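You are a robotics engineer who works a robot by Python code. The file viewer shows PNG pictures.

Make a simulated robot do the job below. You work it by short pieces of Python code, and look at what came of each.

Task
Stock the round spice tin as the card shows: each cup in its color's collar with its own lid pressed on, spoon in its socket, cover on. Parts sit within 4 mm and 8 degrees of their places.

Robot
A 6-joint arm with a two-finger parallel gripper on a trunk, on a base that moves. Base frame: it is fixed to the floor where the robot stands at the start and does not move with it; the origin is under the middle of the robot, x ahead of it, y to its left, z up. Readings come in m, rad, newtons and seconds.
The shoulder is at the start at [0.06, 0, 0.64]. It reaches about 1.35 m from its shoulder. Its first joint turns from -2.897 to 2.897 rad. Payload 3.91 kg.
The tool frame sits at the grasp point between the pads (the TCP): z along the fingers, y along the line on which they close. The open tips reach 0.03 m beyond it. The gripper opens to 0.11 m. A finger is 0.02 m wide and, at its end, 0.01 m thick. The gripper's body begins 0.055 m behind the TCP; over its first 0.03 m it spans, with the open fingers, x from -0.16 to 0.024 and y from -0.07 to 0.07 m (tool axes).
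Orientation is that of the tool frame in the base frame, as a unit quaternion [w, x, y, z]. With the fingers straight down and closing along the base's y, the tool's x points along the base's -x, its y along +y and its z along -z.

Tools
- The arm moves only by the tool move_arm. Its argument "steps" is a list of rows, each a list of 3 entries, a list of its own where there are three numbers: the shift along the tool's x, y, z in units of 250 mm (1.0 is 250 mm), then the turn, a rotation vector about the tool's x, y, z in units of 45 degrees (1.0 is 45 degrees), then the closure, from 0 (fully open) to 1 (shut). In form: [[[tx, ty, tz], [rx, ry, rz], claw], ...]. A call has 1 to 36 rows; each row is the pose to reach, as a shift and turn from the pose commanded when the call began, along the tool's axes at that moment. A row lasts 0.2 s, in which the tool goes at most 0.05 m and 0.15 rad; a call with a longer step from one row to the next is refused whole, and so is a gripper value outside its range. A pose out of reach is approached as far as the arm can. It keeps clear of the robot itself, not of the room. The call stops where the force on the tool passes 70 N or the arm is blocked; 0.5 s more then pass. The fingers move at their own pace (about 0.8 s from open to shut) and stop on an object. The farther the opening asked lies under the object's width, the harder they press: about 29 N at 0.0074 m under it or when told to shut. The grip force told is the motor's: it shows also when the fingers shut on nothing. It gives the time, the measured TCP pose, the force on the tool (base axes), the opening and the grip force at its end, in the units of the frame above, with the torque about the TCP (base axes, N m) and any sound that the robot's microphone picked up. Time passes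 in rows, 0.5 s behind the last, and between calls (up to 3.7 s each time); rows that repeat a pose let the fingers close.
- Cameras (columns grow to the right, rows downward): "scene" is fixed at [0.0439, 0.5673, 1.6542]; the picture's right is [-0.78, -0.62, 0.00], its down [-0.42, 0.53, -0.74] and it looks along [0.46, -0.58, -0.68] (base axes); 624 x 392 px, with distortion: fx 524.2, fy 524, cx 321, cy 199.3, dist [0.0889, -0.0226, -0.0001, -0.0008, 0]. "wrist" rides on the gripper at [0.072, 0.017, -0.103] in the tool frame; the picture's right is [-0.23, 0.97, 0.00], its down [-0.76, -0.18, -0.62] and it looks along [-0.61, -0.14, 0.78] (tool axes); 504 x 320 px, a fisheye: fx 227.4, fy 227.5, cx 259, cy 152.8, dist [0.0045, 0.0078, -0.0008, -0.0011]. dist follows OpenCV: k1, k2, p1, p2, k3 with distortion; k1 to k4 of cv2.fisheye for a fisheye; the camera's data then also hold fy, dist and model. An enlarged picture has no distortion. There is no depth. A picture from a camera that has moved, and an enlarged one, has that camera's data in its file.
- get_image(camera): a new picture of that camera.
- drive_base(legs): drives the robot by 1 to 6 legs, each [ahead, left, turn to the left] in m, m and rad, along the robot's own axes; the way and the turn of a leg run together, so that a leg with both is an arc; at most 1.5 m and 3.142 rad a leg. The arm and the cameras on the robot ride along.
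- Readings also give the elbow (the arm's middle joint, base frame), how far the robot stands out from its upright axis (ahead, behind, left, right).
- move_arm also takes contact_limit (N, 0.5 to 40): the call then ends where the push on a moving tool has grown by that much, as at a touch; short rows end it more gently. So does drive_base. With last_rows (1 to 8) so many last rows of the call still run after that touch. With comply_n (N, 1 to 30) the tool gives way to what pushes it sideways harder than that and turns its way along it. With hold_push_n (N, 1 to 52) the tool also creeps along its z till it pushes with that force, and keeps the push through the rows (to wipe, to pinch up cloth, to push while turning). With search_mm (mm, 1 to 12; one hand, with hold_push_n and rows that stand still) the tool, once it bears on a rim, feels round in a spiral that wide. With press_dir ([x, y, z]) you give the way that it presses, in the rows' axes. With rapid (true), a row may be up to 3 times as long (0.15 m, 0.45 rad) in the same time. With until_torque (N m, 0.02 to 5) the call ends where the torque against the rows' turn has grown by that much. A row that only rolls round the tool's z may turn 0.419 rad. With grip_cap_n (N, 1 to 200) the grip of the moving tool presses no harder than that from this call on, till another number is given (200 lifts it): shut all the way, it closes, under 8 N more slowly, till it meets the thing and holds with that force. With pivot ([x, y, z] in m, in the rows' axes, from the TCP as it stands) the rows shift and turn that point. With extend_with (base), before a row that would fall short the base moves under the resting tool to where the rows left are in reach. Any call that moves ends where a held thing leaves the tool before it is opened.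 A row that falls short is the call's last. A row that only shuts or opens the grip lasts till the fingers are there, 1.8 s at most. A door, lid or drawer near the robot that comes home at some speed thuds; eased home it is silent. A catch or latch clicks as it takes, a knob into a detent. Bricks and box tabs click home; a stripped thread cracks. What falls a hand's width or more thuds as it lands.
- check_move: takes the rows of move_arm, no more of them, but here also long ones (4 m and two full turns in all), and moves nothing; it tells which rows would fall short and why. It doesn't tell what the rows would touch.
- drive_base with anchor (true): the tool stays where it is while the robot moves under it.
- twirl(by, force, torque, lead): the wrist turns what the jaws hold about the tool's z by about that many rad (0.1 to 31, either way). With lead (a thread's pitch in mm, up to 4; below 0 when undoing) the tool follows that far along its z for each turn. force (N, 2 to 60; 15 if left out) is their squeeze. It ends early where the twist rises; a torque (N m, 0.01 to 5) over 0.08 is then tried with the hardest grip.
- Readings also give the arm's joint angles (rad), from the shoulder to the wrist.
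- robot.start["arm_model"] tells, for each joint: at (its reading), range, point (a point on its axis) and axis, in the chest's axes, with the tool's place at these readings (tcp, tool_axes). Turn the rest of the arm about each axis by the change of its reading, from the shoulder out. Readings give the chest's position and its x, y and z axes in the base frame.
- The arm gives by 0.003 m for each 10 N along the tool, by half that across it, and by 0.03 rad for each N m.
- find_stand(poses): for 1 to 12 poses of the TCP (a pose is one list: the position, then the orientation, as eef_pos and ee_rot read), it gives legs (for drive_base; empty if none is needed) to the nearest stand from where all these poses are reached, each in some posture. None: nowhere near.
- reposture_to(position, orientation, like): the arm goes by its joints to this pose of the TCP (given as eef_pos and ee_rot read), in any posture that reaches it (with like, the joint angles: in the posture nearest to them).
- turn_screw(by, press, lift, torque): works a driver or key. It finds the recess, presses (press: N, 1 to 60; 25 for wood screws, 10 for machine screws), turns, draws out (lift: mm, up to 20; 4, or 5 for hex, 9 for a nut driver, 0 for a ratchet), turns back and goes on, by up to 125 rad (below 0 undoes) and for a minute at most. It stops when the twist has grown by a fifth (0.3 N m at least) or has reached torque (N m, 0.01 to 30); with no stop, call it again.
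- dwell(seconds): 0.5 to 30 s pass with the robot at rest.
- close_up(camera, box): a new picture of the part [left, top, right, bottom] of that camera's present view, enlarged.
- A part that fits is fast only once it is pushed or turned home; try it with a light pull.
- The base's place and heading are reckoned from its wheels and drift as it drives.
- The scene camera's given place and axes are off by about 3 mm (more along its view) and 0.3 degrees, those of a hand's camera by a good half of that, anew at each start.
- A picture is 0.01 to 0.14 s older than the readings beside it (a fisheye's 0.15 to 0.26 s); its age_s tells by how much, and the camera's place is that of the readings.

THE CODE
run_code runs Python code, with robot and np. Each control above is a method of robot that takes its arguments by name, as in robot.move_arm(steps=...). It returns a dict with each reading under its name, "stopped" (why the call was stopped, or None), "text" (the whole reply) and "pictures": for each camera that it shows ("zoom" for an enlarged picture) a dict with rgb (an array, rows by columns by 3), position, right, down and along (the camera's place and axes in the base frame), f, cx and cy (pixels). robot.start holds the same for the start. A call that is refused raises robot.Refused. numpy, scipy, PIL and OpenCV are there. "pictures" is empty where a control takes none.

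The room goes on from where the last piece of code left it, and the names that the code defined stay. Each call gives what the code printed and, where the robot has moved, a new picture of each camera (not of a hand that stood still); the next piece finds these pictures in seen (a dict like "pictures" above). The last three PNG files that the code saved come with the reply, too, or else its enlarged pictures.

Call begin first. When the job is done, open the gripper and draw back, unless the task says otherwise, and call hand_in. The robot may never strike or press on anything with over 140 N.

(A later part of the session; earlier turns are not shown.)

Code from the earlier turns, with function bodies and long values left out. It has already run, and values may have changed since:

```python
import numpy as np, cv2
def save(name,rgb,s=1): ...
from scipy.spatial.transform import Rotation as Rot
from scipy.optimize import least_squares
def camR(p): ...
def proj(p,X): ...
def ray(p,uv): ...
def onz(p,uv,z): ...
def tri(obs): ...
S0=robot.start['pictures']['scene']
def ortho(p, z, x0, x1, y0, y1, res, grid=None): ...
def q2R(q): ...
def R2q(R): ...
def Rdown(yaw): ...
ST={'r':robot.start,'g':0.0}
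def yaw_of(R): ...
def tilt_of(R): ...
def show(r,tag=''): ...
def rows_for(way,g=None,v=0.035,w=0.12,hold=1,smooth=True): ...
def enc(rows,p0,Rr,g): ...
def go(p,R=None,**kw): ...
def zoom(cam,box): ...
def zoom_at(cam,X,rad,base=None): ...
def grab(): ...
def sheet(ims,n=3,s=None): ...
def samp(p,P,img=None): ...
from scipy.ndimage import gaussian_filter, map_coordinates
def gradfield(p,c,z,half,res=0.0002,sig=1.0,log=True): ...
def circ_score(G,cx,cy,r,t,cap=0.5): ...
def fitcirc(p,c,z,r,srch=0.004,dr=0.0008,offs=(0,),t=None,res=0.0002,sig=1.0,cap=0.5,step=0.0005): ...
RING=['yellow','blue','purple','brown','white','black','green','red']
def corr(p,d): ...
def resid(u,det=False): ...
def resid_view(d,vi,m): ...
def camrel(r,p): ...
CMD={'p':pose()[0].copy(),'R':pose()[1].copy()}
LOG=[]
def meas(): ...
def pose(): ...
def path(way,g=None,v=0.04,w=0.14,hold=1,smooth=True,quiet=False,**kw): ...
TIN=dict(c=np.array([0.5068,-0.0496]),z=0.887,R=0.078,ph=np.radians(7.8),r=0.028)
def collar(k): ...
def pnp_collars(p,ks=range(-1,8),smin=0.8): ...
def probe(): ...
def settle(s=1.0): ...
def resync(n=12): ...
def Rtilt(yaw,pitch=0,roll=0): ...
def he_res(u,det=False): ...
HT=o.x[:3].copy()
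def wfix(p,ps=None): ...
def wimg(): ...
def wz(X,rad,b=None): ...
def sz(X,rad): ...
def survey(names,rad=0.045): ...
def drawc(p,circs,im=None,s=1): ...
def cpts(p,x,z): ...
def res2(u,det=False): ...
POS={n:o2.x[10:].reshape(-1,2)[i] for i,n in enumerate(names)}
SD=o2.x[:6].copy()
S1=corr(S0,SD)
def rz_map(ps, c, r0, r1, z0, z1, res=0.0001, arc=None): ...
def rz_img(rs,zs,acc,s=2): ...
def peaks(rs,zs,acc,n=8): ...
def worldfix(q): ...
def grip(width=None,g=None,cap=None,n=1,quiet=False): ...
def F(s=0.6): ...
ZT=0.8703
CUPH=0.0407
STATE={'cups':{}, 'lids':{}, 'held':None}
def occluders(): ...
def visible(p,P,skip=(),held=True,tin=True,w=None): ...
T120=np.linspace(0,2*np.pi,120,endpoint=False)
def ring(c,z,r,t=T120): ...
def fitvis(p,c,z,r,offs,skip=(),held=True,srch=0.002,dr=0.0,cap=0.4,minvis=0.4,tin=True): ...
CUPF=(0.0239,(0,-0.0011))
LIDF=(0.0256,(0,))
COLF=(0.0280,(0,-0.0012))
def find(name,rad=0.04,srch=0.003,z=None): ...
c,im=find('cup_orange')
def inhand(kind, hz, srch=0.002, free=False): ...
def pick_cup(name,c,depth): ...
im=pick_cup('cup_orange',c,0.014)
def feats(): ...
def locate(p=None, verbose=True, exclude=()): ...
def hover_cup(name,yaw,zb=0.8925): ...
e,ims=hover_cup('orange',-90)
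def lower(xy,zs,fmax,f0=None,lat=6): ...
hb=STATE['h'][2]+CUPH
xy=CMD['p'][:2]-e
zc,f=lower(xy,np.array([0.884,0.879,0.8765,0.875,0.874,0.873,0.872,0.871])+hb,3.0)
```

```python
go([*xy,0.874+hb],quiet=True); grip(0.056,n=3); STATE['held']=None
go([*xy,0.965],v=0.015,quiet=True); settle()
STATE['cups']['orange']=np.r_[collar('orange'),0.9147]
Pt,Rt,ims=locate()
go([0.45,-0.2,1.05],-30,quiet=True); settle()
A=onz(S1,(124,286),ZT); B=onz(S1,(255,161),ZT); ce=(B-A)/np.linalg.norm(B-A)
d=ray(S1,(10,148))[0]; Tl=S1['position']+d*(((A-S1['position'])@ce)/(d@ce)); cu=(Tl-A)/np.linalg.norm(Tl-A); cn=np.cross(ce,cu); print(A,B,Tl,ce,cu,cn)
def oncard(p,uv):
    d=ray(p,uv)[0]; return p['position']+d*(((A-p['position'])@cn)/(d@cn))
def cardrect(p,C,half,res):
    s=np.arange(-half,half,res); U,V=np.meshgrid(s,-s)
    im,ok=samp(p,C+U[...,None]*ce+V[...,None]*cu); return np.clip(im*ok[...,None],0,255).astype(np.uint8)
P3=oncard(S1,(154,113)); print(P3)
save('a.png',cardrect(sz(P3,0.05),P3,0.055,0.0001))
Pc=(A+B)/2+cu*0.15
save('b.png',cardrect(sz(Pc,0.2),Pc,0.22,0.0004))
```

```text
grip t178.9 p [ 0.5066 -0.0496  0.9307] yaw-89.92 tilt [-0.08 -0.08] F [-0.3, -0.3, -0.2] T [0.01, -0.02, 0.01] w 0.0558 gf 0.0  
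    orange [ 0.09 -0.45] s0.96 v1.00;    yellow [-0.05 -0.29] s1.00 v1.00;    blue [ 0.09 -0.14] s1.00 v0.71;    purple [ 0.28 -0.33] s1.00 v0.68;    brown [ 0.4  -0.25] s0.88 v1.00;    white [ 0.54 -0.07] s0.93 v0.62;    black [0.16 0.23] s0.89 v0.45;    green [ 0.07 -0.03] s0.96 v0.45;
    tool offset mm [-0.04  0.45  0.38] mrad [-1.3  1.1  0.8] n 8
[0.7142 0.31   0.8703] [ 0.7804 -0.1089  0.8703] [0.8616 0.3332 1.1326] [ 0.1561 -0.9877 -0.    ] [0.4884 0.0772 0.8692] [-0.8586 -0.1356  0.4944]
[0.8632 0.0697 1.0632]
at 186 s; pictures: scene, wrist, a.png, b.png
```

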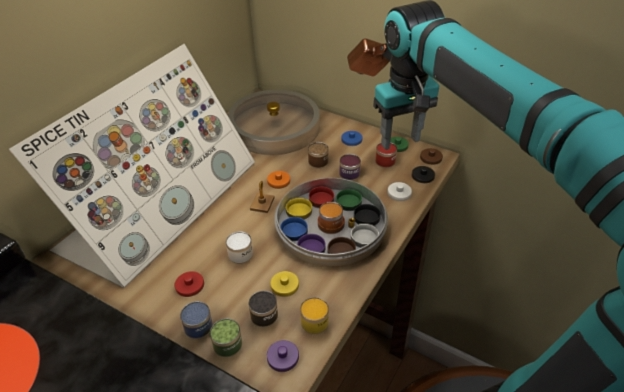

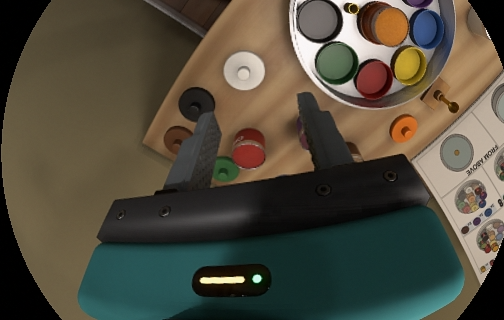

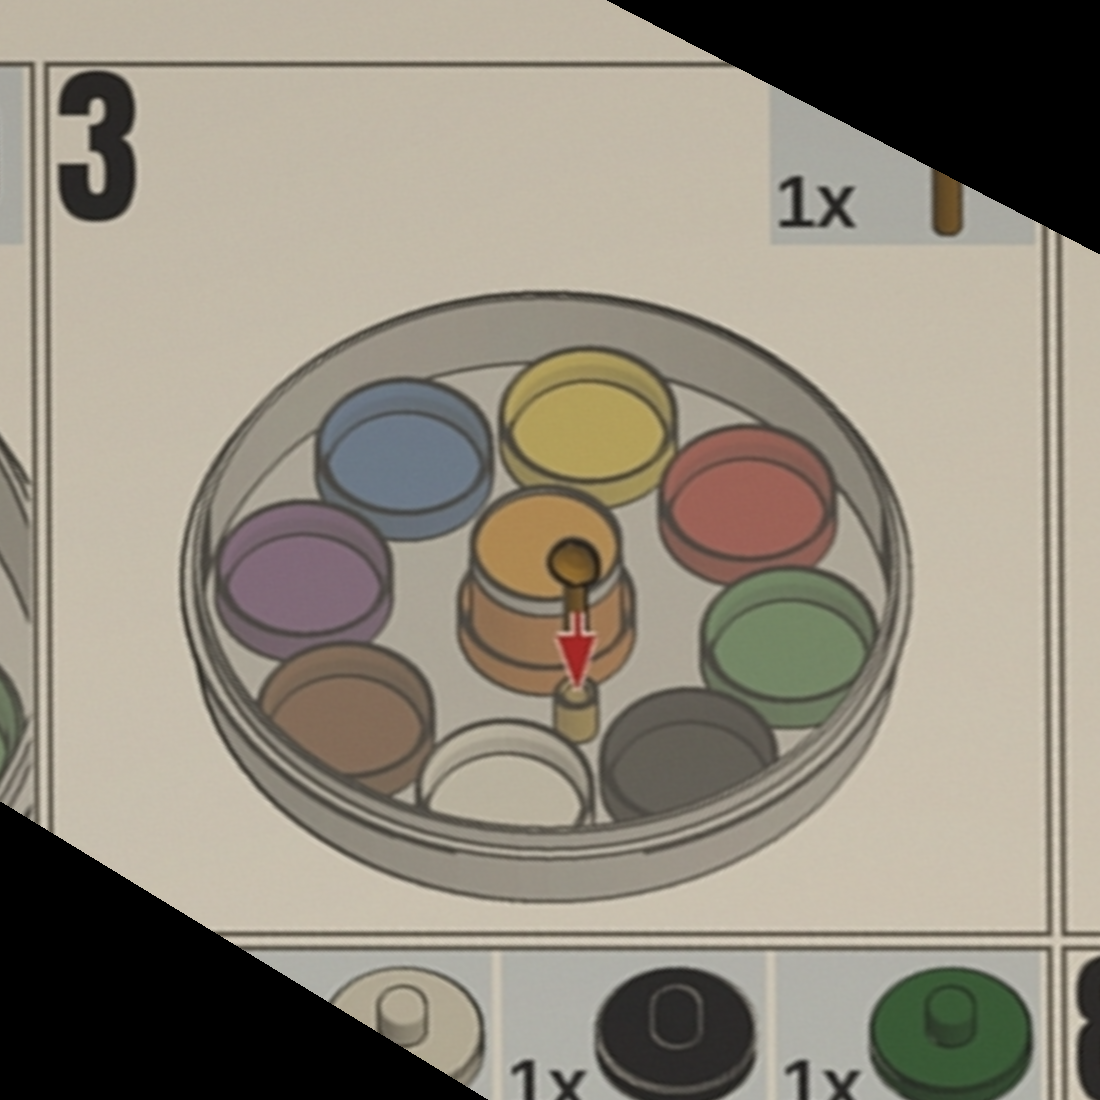

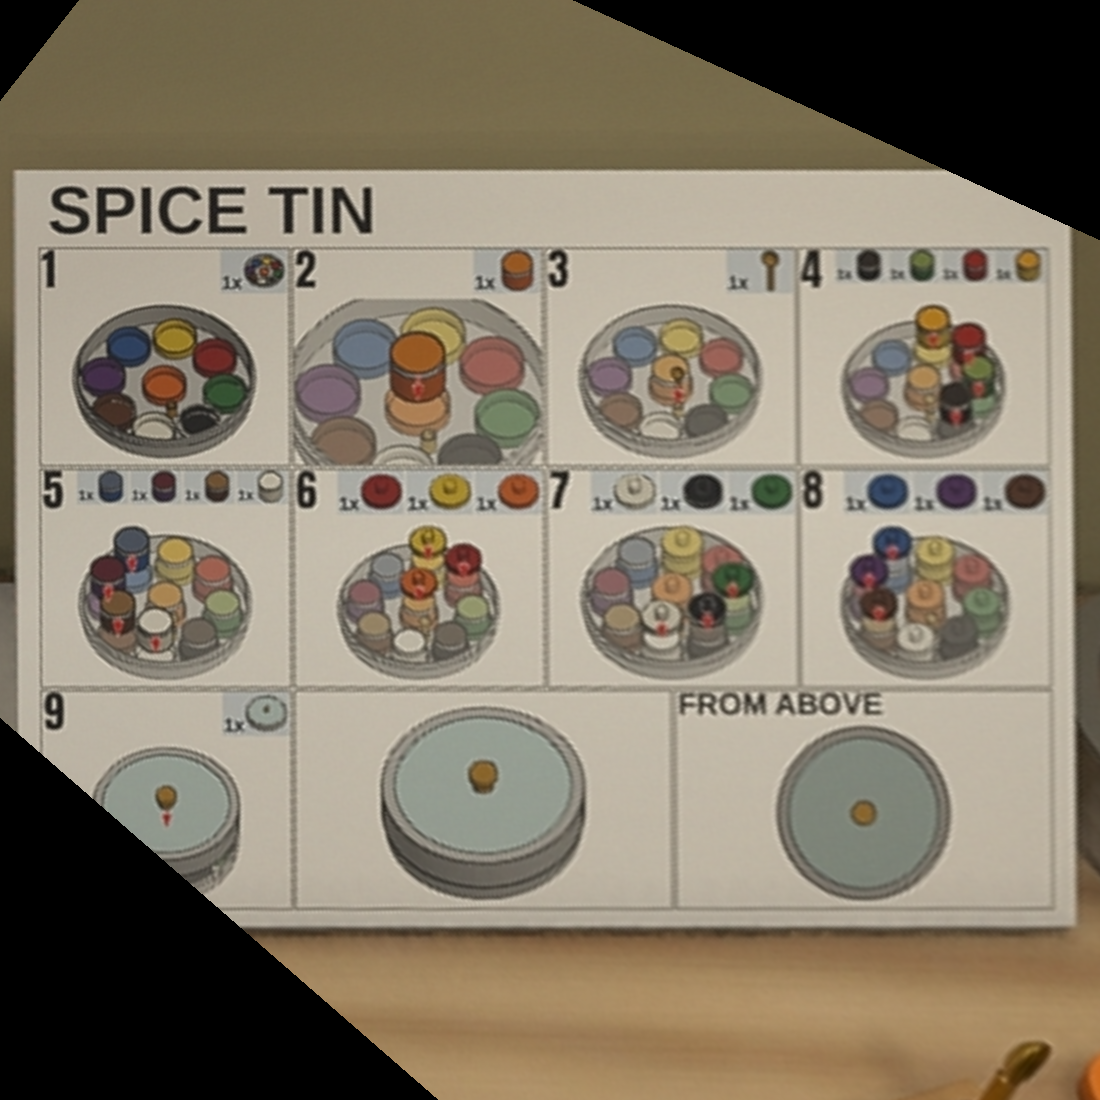

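```python
R=Rtilt(9,35,0); vd=np.array([-0.42,-0.1,0.9]); vd/=np.linalg.norm(vd)
print(R@vd,-cn)
Cc=P3+cn*0.21; p=Cc-R@HT; print(p)
HANDPTS=np.array([[x,y,z] for x in(-0.165,0.024) for y in(-0.07,0.07) for z in(-0.055,-0.17)]+[[x,y,0.03] for x in(-0.01,0.01) for y in(-0.065,0.065)]+[[0.095,y,z] for y in(-0.005,0.04) for z in(-0.085,-0.13)])
W=p+HANDPTS@R.T; print('card clearance',((W-A)@cn).min(),'max x',W[:,0].max(),'min z',W[:,2].min())
go([0.58,0.03,1.10],Rtilt(9,20,0),quiet=True); go(p,R); settle()
z=wz(P3-cu*0.004,0.018); save('a.png',cardrect(z,P3-cu*0.004+ce*0.002,0.015,0.00003))
Pi=P3+ce*0.040+cu*0.039; z=wz(Pi,0.018); save('b.png',cardrect(z,Pi,0.015,0.00003))
Pi=P3+ce*0.102-cu*0.008; z=wz(Pi,0.018); save('c.png',cardrect(z,Pi,0.02,0.00004))
```

```text
[-0.1547 -0.1259 -0.9799] [ 0.8586  0.1356 -0.4944]
[0.6842 0.023  1.039 ]
card clearance -0.03211468291554905 max x 0.9249407750763606 min z 0.989429774692841
 t190.5 p [0.6366 0.0266 1.0652] yaw8.97 tilt [-26.24  -4.18] F [-0.1, -0.4, -0.1] T [-0.02, -0.02, 0.0] w 0.0558 gf 0.1  
   meas-cmd mm [-47.6   3.6  26.2] mrad [  19.5 -127.2   -0.2]
at 191 s; pictures: scene, wrist, a.png, b.png, c.png
```

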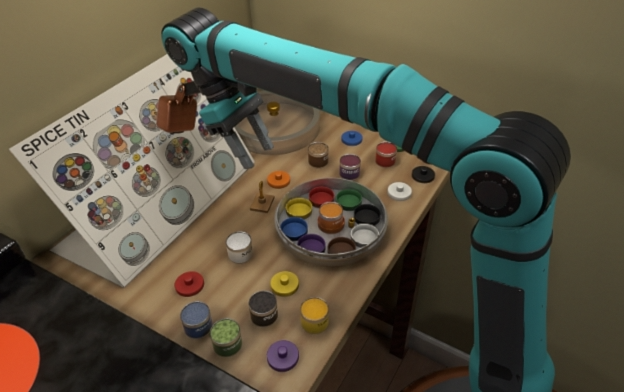

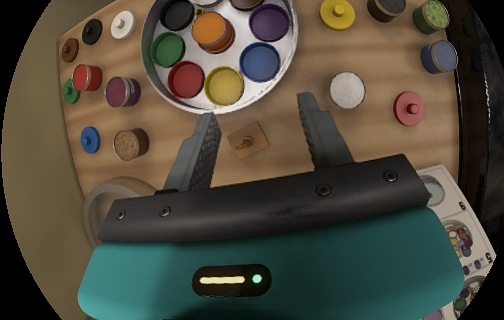

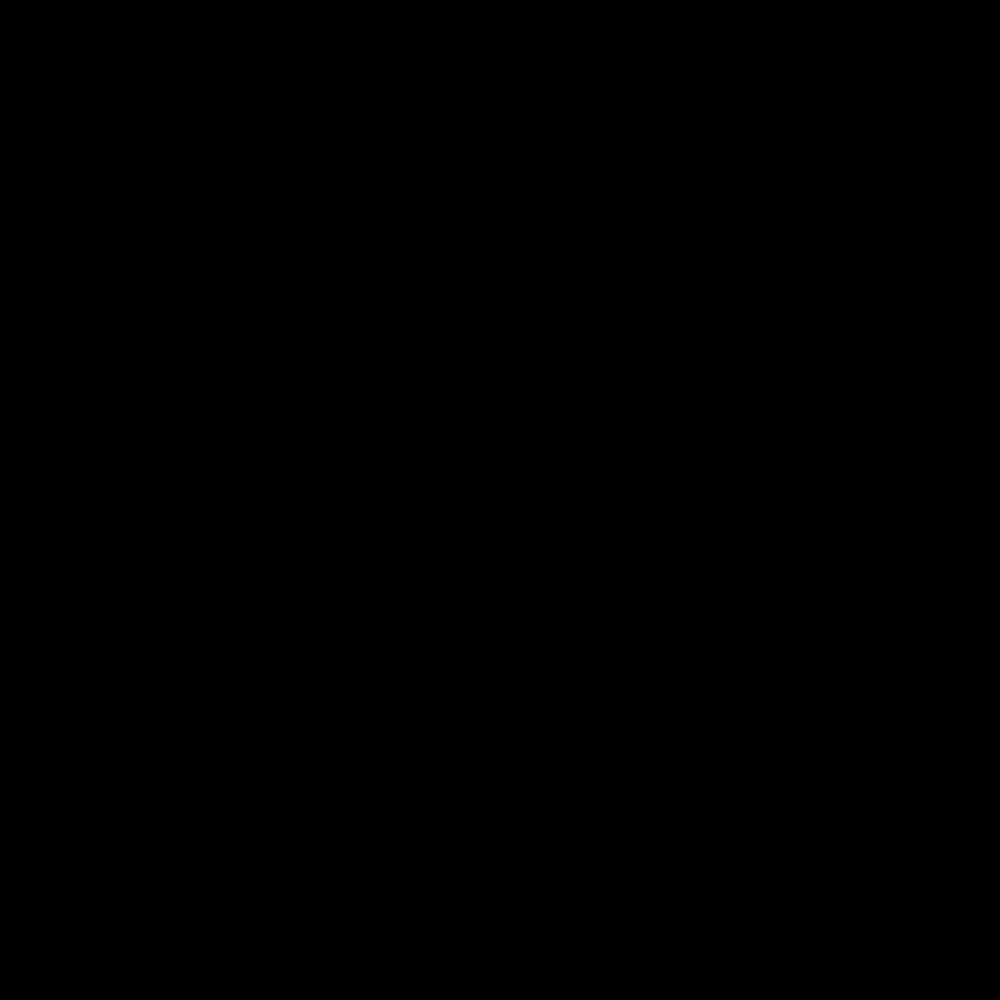

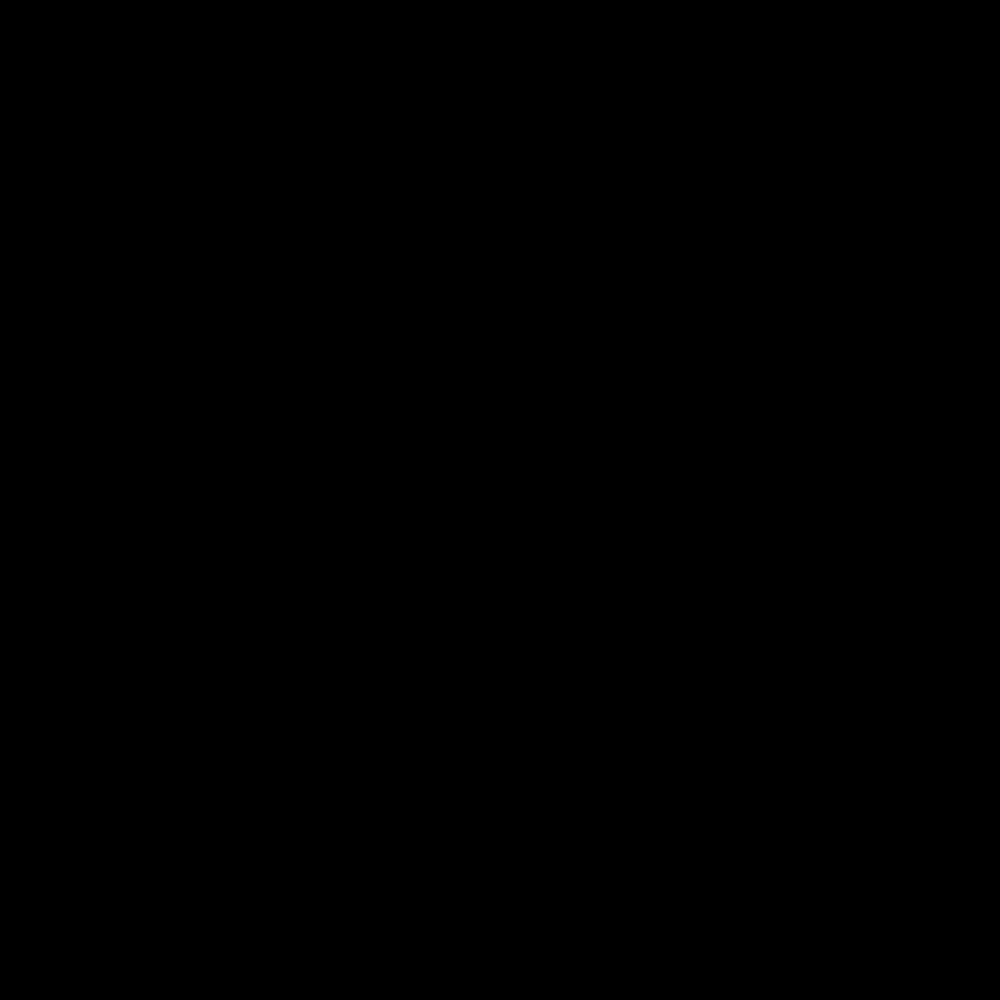

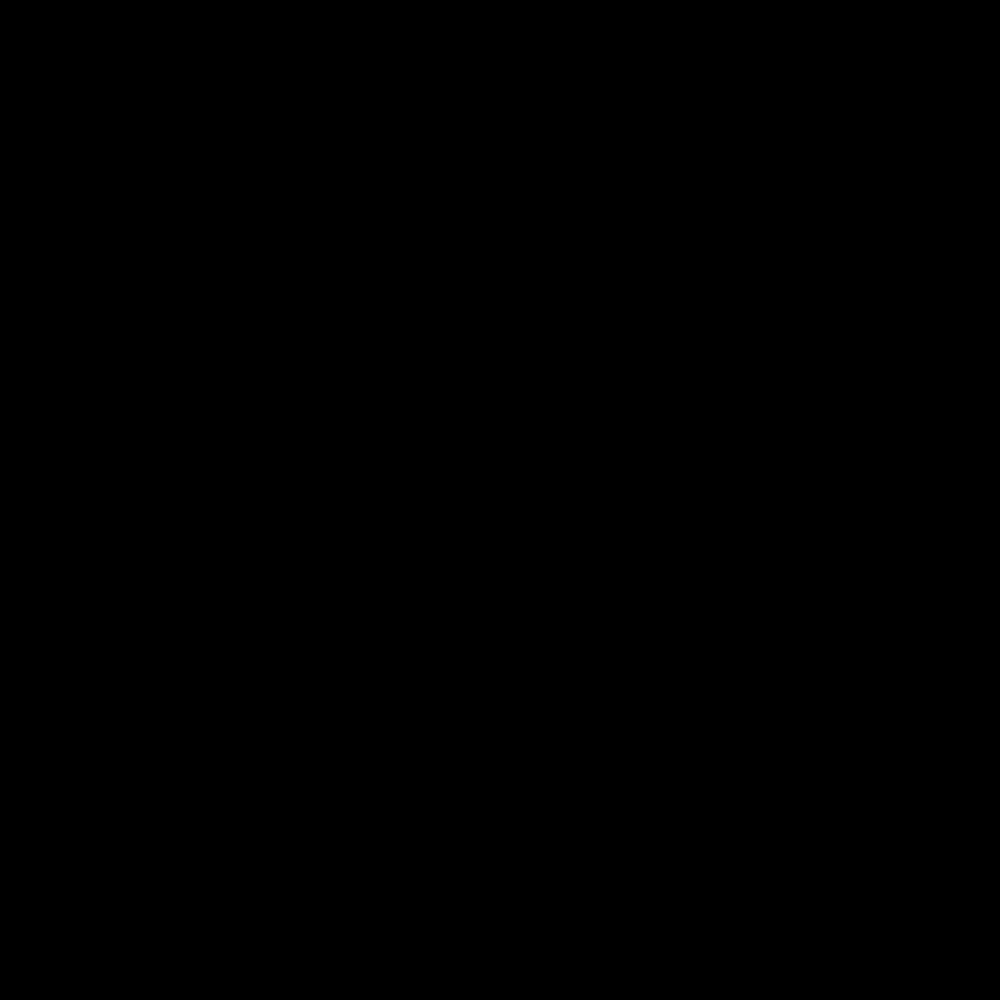

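```python
print(LOG[-1][2]); print(ST['r']['text'])
CMD['p'],CMD['R']=meas(); P,R=pose()
W=P+HANDPTS@R.T; print('card clearance now',((W-A)@cn).min())
S2=robot.get_image(camera='scene')['pictures']['scene']
for nm,(x0,y0,x1,y1) in dict(left=(10,130,130,285),low=(120,170,230,270)).items():
    a=cv2.cvtColor(S0['rgb'][y0:y1,x0:x1],cv2.COLOR_RGB2GRAY).astype(np.float32); b=cv2.cvtColor(S2['rgb'][y0:y1,x0:x1],cv2.COLOR_RGB2GRAY).astype(np.float32)
    print(nm,cv2.phaseCorrelate(a,b))
# walls from the scene picture
for uv in [(461,152),(260,89),(320,107),(400,133)]: print(uv,onz(S1,uv,ZT))
save('a.png',corr(zoom('scene',[130,50,290,190]),SD)['rgb'],2)
```

```text
[-47.5868   3.5684  26.1835]
time_s: 191.5
eef_pos: [0.6371, 0.0267, 1.0648]
ee_rot: [-0.237, -0.076, 0.968, -0.018]
force: [-0.4, 0.1, 0.8]
mean force: [-0.07, -0.2, 0.1]
wrist_torque: [0.01, -0.01, 0.01]
grip_width: 0.0558
grip_force: 0.1
joint angles: [-0.061, 0.122, 0.0, 1.484, -0.049, 2.011, -0.105]
elbow: [0.1798, 0.0053, 1.224]
robot x, y, heading: [-0.0015, 0.0015, -0.002]
stands out: [0.813, 0.305, 0.305, 0.305]
chest position: [0.0619, -0.0007, 0.6394]
chest axes: [[1.0, 0.0, -0.0036], [0.0, 1.0, -0.0002], [0.0036, 0.0002, 1.0]]
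card clearance now 0.03789327399836136
left ((0.002631501885154819, 0.013278453894542963), 0.9967342963938912)
low ((0.023912503621055237, -0.0010293529134628443), 0.892939654191335)
(461, 152) [ 0.4098 -0.4419  0.8703]
(260, 89) [ 0.9934 -0.3562  0.8703]
(320, 107) [ 0.8028 -0.3888  0.8703]
(400, 133) [ 0.568  -0.4192  0.8703]
at 191 s; pictures: a.png
```

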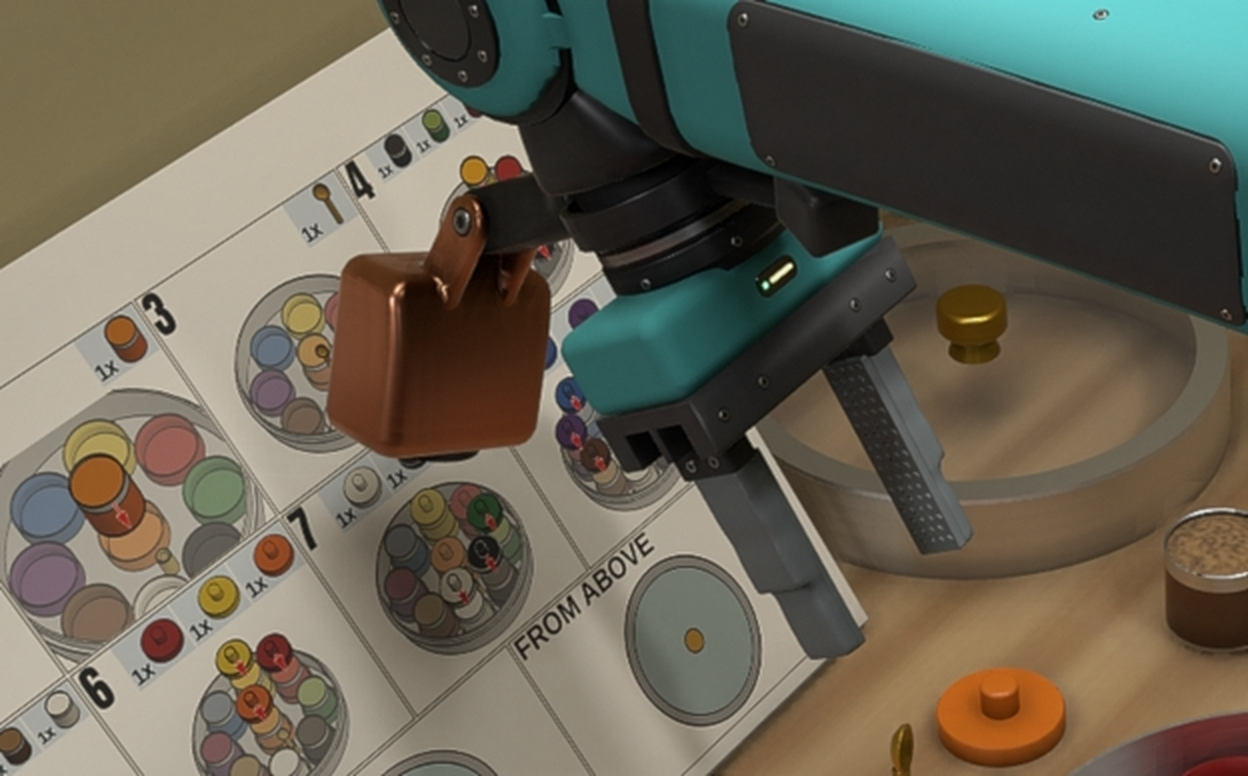

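```python
def boxpts(x0,x1,y0,y1,z0,z1,st=0.015):
    g=lambda a,b: np.linspace(a,b,max(2,int(np.ceil(abs(b-a)/st))+1))
    return np.array(np.meshgrid(g(x0,x1),g(y0,y1),g(z0,z1))).reshape(3,-1).T
ta=np.linspace(0,2*np.pi,16,endpoint=False)
BODY=np.vstack([boxpts(-0.026,0.026,-0.071,0.071,-0.11,-0.055),boxpts(-0.165,-0.085,-0.045,0.045,-0.17,-0.055),boxpts(0.05,0.10,-0.005,0.042,-0.135,-0.083)]+[np.c_[r*np.cos(ta),r*np.sin(ta),np.full(16,z)] for r,z in[(0.05,-0.13),(0.055,-0.17),(0.07,-0.21),(0.06,-0.26)]])
def fingerpts(w):
    f=np.vstack([boxpts(-0.01,0.01,w/2,w/2+0.01,0.012,0.03,0.004),boxpts(-0.011,0.011,w/2,w/2+0.017,-0.055,0.012,0.006)]); return np.vstack([f,f*[1,-1,1]])
WR0=np.array([0.4098,-0.4419]); WR1=np.array([0.9934,-0.3562]); we=(WR1-WR0)/np.linalg.norm(WR1-WR0); wn=np.array([-we[1],we[0]])
COVER=dict(c=np.array([0.84,-0.245]),on=False)
TABLE=set(POS)|{'spoon','cover'}
def dcyl(W,c,r,z1):
    a=np.hypot(W[:,0]-c[0],W[:,1]-c[1])-r; b=W[:,2]-z1
    return np.where((a>0)&(b>0),np.hypot(a,b),np.maximum(a,b)).min()
def clear(P,R,w=None,skip=()):
    w=0.11*(1-ST['g']) if w is None else w
    if STATE['held']: w=max(w,ST['r']['grip_width'])
    Wb=P+BODY@R.T; Wf=P+fingerpts(w)@R.T; W=np.vstack([Wb,Wf]); d={}
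    D=W-A; u=D@ce; v=D@cu; n=D@cn
    du=np.maximum(np.maximum(-u,u-0.426),0); dv=np.maximum(v-0.303,0); dn=np.where(n>0,n,np.where(W[:,2]<1.135,0,-n))
    d['card']=np.sqrt(du**2+dv**2+dn**2).min()
    d['wallR']=((W[:,:2]-WR0)@wn).min(); d['wallB']=(-(W[:,:2]-WR1)@we).min()
    d['table']=Wb[:,2].min()-ZT; d['tin_body']=dcyl(Wb,TIN['c'],0.116,0.94)
    for nme in TABLE:
        if nme in skip: continue
        if nme=='cover': d[nme]=dcyl(W,COVER['c'],0.118,0.925); d['coverknob']=dcyl(W,COVER['c'],0.016,0.955)
        elif nme=='spoon': d[nme]=dcyl(W,(0.668,-0.015),0.012,0.935)
        elif nme[0]=='c': d[nme]=dcyl(W,POS[nme],0.024,0.911)
        else: d[nme]=min(dcyl(W,POS[nme],0.0262,0.880),dcyl(W,POS[nme],0.008,0.893))
    return d
TABLE.discard('cup_orange')
SKIP=set(); MARG=dict(card=0.010,wallR=0.007,wallB=0.01,table=0.01,tin_body=0.008)
def gate(rows,g):
    w=0.11*(1-g)
    for p,R in rows:
        for k,v in clear(p,R,w,SKIP).items():
            if k not in SKIP and v<MARG.get(k,0.002): raise Exception('clearance %s %.4f at %s yaw %.0f'%(k,v,p,yaw_of(R)))
def path(way,g=None,v=0.04,w=0.14,hold=1,smooth=True,quiet=False,**kw):
    rows,g=rows_for(way,g,v,w,hold,smooth); gate(rows,g)
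    while rows:
        p0,Rr=pose()
        ch,rows=rows[:36],rows[36:]
        r=robot.move_arm(steps=enc(ch,p0,Rr,g),**kw); ST['r']=r; ST['g']=g
        if r['stopped']:
            CMD['p'],CMD['R']=meas(); break
        CMD['p'],CMD['R']=ch[-1]
        if 'short' in r['text']:
            CMD['p'],CMD['R']=meas(); print(r['text']); raise Exception('fell short')
    pm,Rm=meas(); ep=(pm-CMD['p'])*1000; er=Rot.from_matrix(Rm@CMD['R'].T).as_rotvec()*1000
    LOG.append((CMD['p'].copy(),CMD['R'].copy(),ep,er))
    extra=[l for l in r['text'].split('\n') if not l.startswith(('time_s','eef_pos','ee_rot','force','mean force','wrist_t','grip_','joint','elbow','robot x','stands','chest'))]
    if extra: print('   TEXT:',extra)
    if not quiet or r['stopped']: show(r); print('   meas-cmd mm',np.round(ep,1),'mrad',np.round(er,1))
    if np.linalg.norm(ep)>5 and np.linalg.norm(r['force'])<6 or np.linalg.norm(er)>40: raise Exception('pose off %s %s'%(ep,er))
    return r
print({k:round(v,3) for k,v in clear(*pose()).items()})
go([0.53,0.0,1.10],Rtilt(9,15,0))
def recal(views=((0,0.03,1.0),(-40,0.03,1.0),(40,0.03,1.0),(10,0.04,1.02))):
    # re-find the commanded pose: tin rims for the place, the readings for the tilt
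    E=[];Er=[]
    for yaw,dd,zt in views:
        c=TIN['c']-dd*np.array([np.cos(np.radians(yaw)),np.sin(np.radians(yaw))]); go([*c,zt],yaw,quiet=True); settle()
        Pt,Rt,_=locate(verbose=False); P,R=pose(); pm,Rm=meas()
        E.append(Pt-P); Er.append((Rot.from_matrix(Rt@R.T).as_rotvec()+Rot.from_matrix(Rm@R.T).as_rotvec())/2)
        print('  ',np.round(E[-1]*1000,2),np.round(Rot.from_matrix(Rt@R.T).as_rotvec()*1000,1),'| readings',np.round((pm-P)*1000,1),np.round(Rot.from_matrix(Rm@R.T).as_rotvec()*1000,1))
    return np.mean(E,0),np.mean(Er,0)
E,Er=recal(); print(E*1000,Er*1000); save('a.png',np.zeros((8,8,3),np.uint8))
```

```text
{'card': np.float64(0.038), 'wallR': np.float64(0.36), 'wallB': np.float64(0.072), 'table': np.float64(0.167), 'tin_body': np.float64(0.177), 'cup_blue': np.float64(0.248), 'lid_black': np.float64(0.359), 'lid_orange': np.float64(0.163), 'cup_brown': np.float64(0.206), 'cover': np.float64(0.177), 'coverknob': np.float64(0.253), 'cup_black': np.float64(0.221), 'cup_white': np.float64(0.13), 'lid_white': np.float64(0.294), 'spoon': np.float64(0.1), 'lid_yellow': np.float64(0.201), 'lid_blue': np.float64(0.322), 'cup_red': np.float64(0.303), 'lid_green': np.float64(0.374), 'cup_green': np.float64(0.268), 'cup_yellow': np.float64(0.255), 'lid_brown': np.float64(0.407), 'cup_purple': np.float64(0.22), 'lid_purple': np.float64(0.307), 'lid_red': np.float64(0.212)}
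 t192.8 p [0.53   0.0004 1.099 ] yaw8.88 tilt [-14.73  -2.52] F [0.1, -0.3, -0.8] T [0.02, 0.02, 0.03] w 0.0558 gf 0.0  
   meas-cmd mm [ 0.   0.4 -1. ] mrad [-3.8  1.5 -1.1]
   [-0.05 -1.27 -0.4 ] [-1.8 -1.3  0.9] | readings [ 0.5 -1.6 -0.2] [-6. -2. -2.]
   [-0.33 -0.92 -0.03] [-0.7 -0.8  2.6] | readings [-0.8 -0.3  0.5] [-1.2  2.6  2.1]
   [-0.16 -1.85 -0.38] [-2.  -1.3  6.4] | readings [-0.8 -1.1  0.1] [-5.6 -2.1  6.1]
   [-0.1  -1.03 -0.87] [-1.  -0.9  4.1] | readings [-0.4 -1.   0.4] [-4.  -0.3  3.7]
[-0.1606 -1.2691 -0.4192] [-2.7916 -0.7655  2.9803]
at 205 s; pictures: scene, wrist, a.png
```

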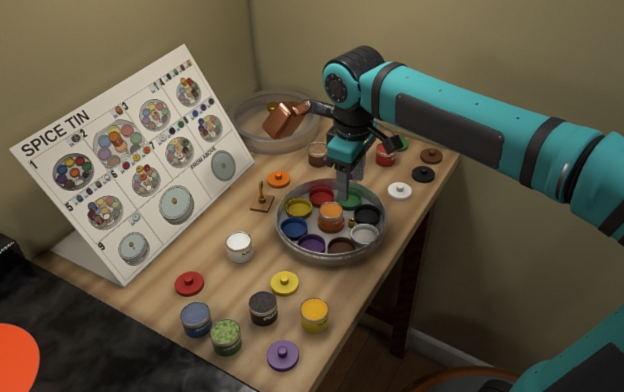

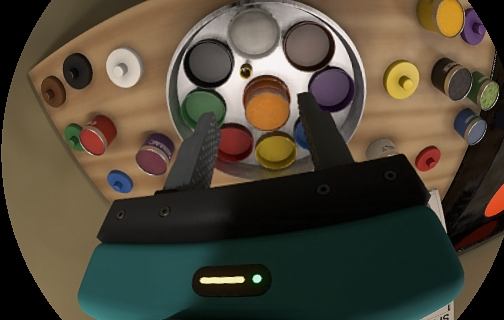

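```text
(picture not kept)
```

```python
def apply(E,Er):
    CMD['p']=CMD['p']+E; CMD['R']=Rot.from_rotvec(Er).as_matrix()@CMD['R']
apply(E,Er)
R=Rtilt(9,-33,0); Cc=P3-(R@vd)*0.21; p=Cc-R@HT; print(R@vd,-cn,p); cl=clear(p,R); print({k:round(float(cl[k]),3) for k in('card','wallB','wallR')})
assert cl['card']>0.04
go([0.58,0.03,1.12],Rtilt(9,-20,0),quiet=True); go(p,R); settle()
z=wz(P3-cu*0.004,0.018); ZC3=z; save('a.png',cardrect(z,P3-cu*0.004+ce*0.002,0.015,0.00003))
Pi=P3+ce*0.040+cu*0.039; z=wz(Pi,0.018); ZCi=z; save('b.png',cardrect(z,Pi,0.015,0.00003))
Pi=P3+ce*0.102-cu*0.008; z=wz(Pi,0.018); save('c.png',cardrect(z,Pi,0.02,0.00004))
```

```text
[ 0.8492  0.0331 -0.527 ] [ 0.8586  0.1356 -0.4944] [0.8043 0.0633 1.1244]
{'card': 0.05, 'wallB': 0.017, 'wallR': 0.371}
 t209.5 p [0.8046 0.0638 1.1247] yaw9.02 tilt [30.91  4.74] F [0.4, 0.1, 0.1] T [-0.02, 0.03, -0.02] w 0.0558 gf 0.0  
   meas-cmd mm [0.3 0.5 0.3] mrad [-2.2 -1.7 -1.2]
at 210 s; pictures: scene, wrist, a.png, b.png, c.png
```

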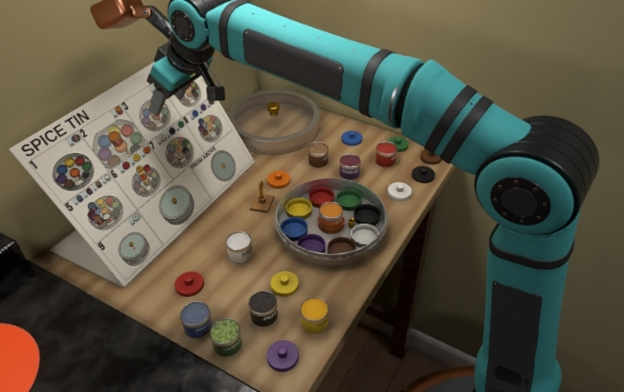

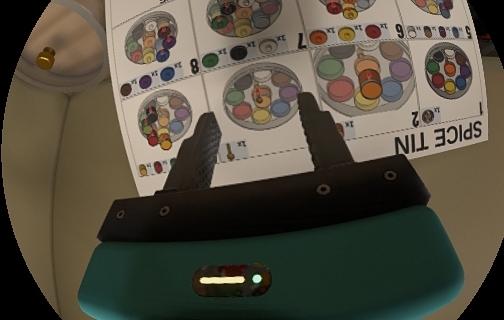

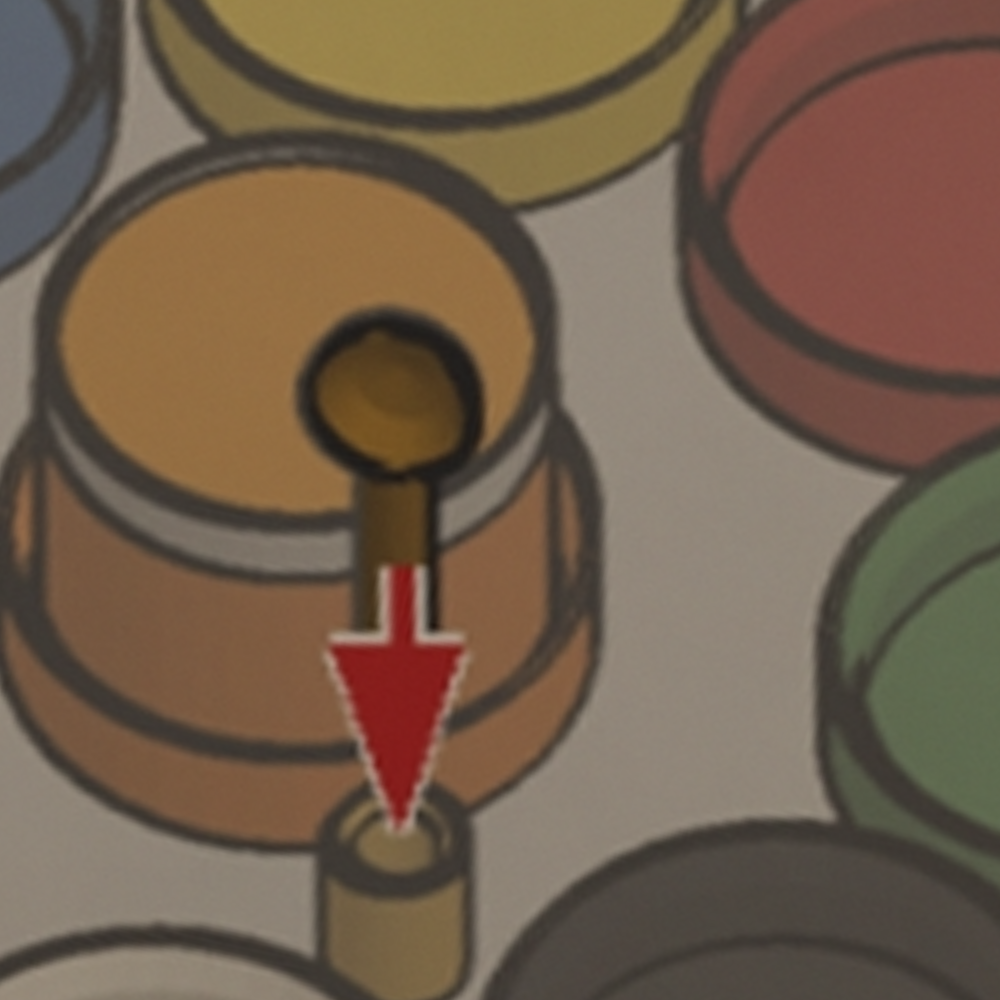

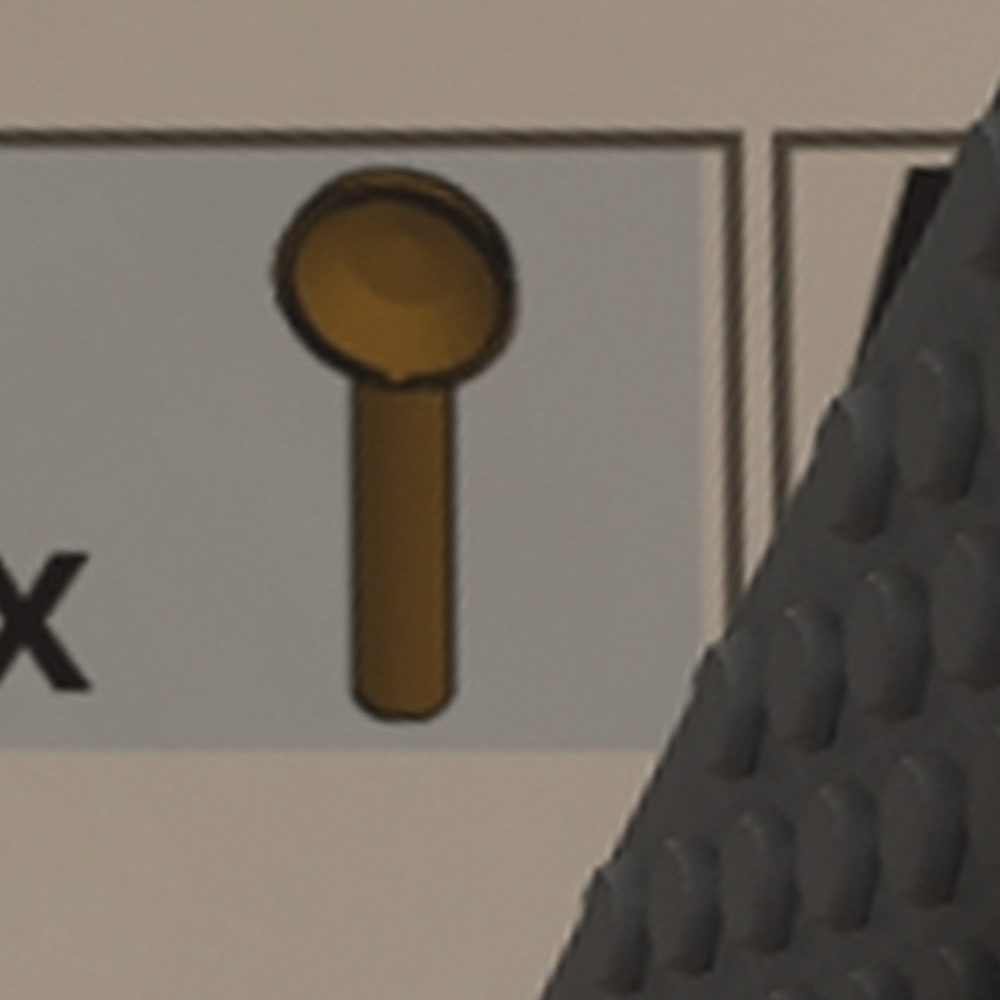

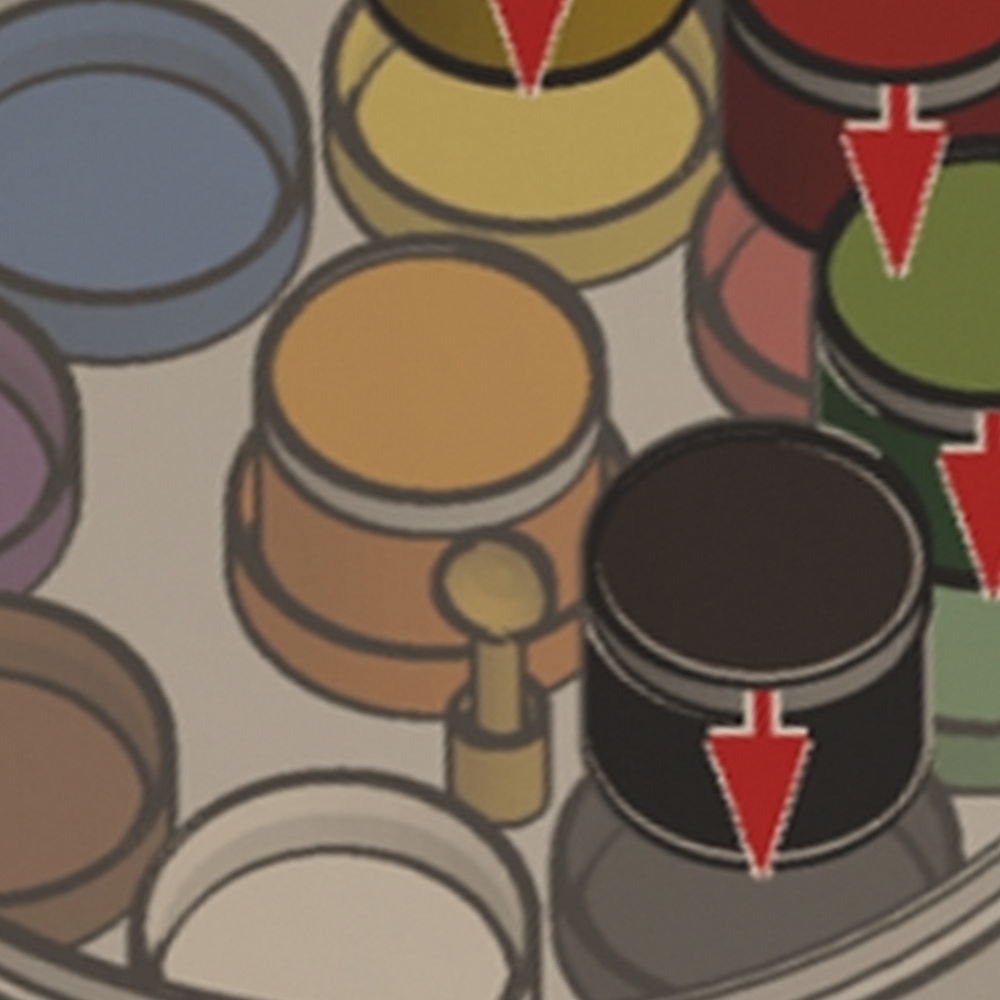

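```python
im=cardrect(ZCi,P3+ce*0.040+cu*0.039,0.015,0.00003).astype(float)
g=gaussian_filter(im[...,0],2); c0=np.array([392,286]); pts=[]
for a in np.linspace(0,2*np.pi,60,endpoint=False):
    rr=np.arange(60,125,0.5); v=map_coordinates(g,[c0[1]+rr*np.sin(a),c0[0]+rr*np.cos(a)],order=1)
    i=np.argmin(v[:-10]+0.15*rr[:-10]); pts.append(c0+rr[i]*np.array([np.cos(a),np.sin(a)]))
(ex,ey),(ea,eb),ang=cv2.fitEllipse(np.array(pts,np.float32)); Rm=Rot.from_euler('z',ang,degrees=True).as_matrix()[:2,:2]; Cv=Rm@np.diag([ea**2/4,eb**2/4])@Rm.T
print('shear',Cv[0,1]/Cv[0,0],'delta',np.degrees(np.arctan(Cv[0,1]/Cv[0,0]/0.75)),np.sqrt(np.diag(Cv)))
go([0.58,0.03,1.12],Rtilt(9,-20,0),quiet=True)
SP=np.array([0.668,-0.015,0.905]); SPV=[]
for yaw,dd,zt in [(0,0.075,1.0),(-60,0.05,1.0),(-100,0.045,1.0),(60,0.06,1.0),(100,0.045,1.0)]:
    c=SP[:2]-dd*np.array([np.cos(np.radians(yaw)),np.sin(np.radians(yaw))])
    if yaw==60: go([0.58,-0.02,1.03],0,quiet=True)
    go([*c,zt],yaw,g=1-0.09/0.11,quiet=True); settle(); SPV.append(wz(SP,0.03))
go([0.52,-0.2,1.05],0,quiet=True); settle(); SPV.append(sz(SP,0.035))
save('a.png',sheet([v['rgb'] for v in SPV],3))
```

```text
shear 0.12624616827117657 delta 9.554924440248303 [110.5578  95.469 ]
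at 239 s; pictures: scene, wrist, a.png
```

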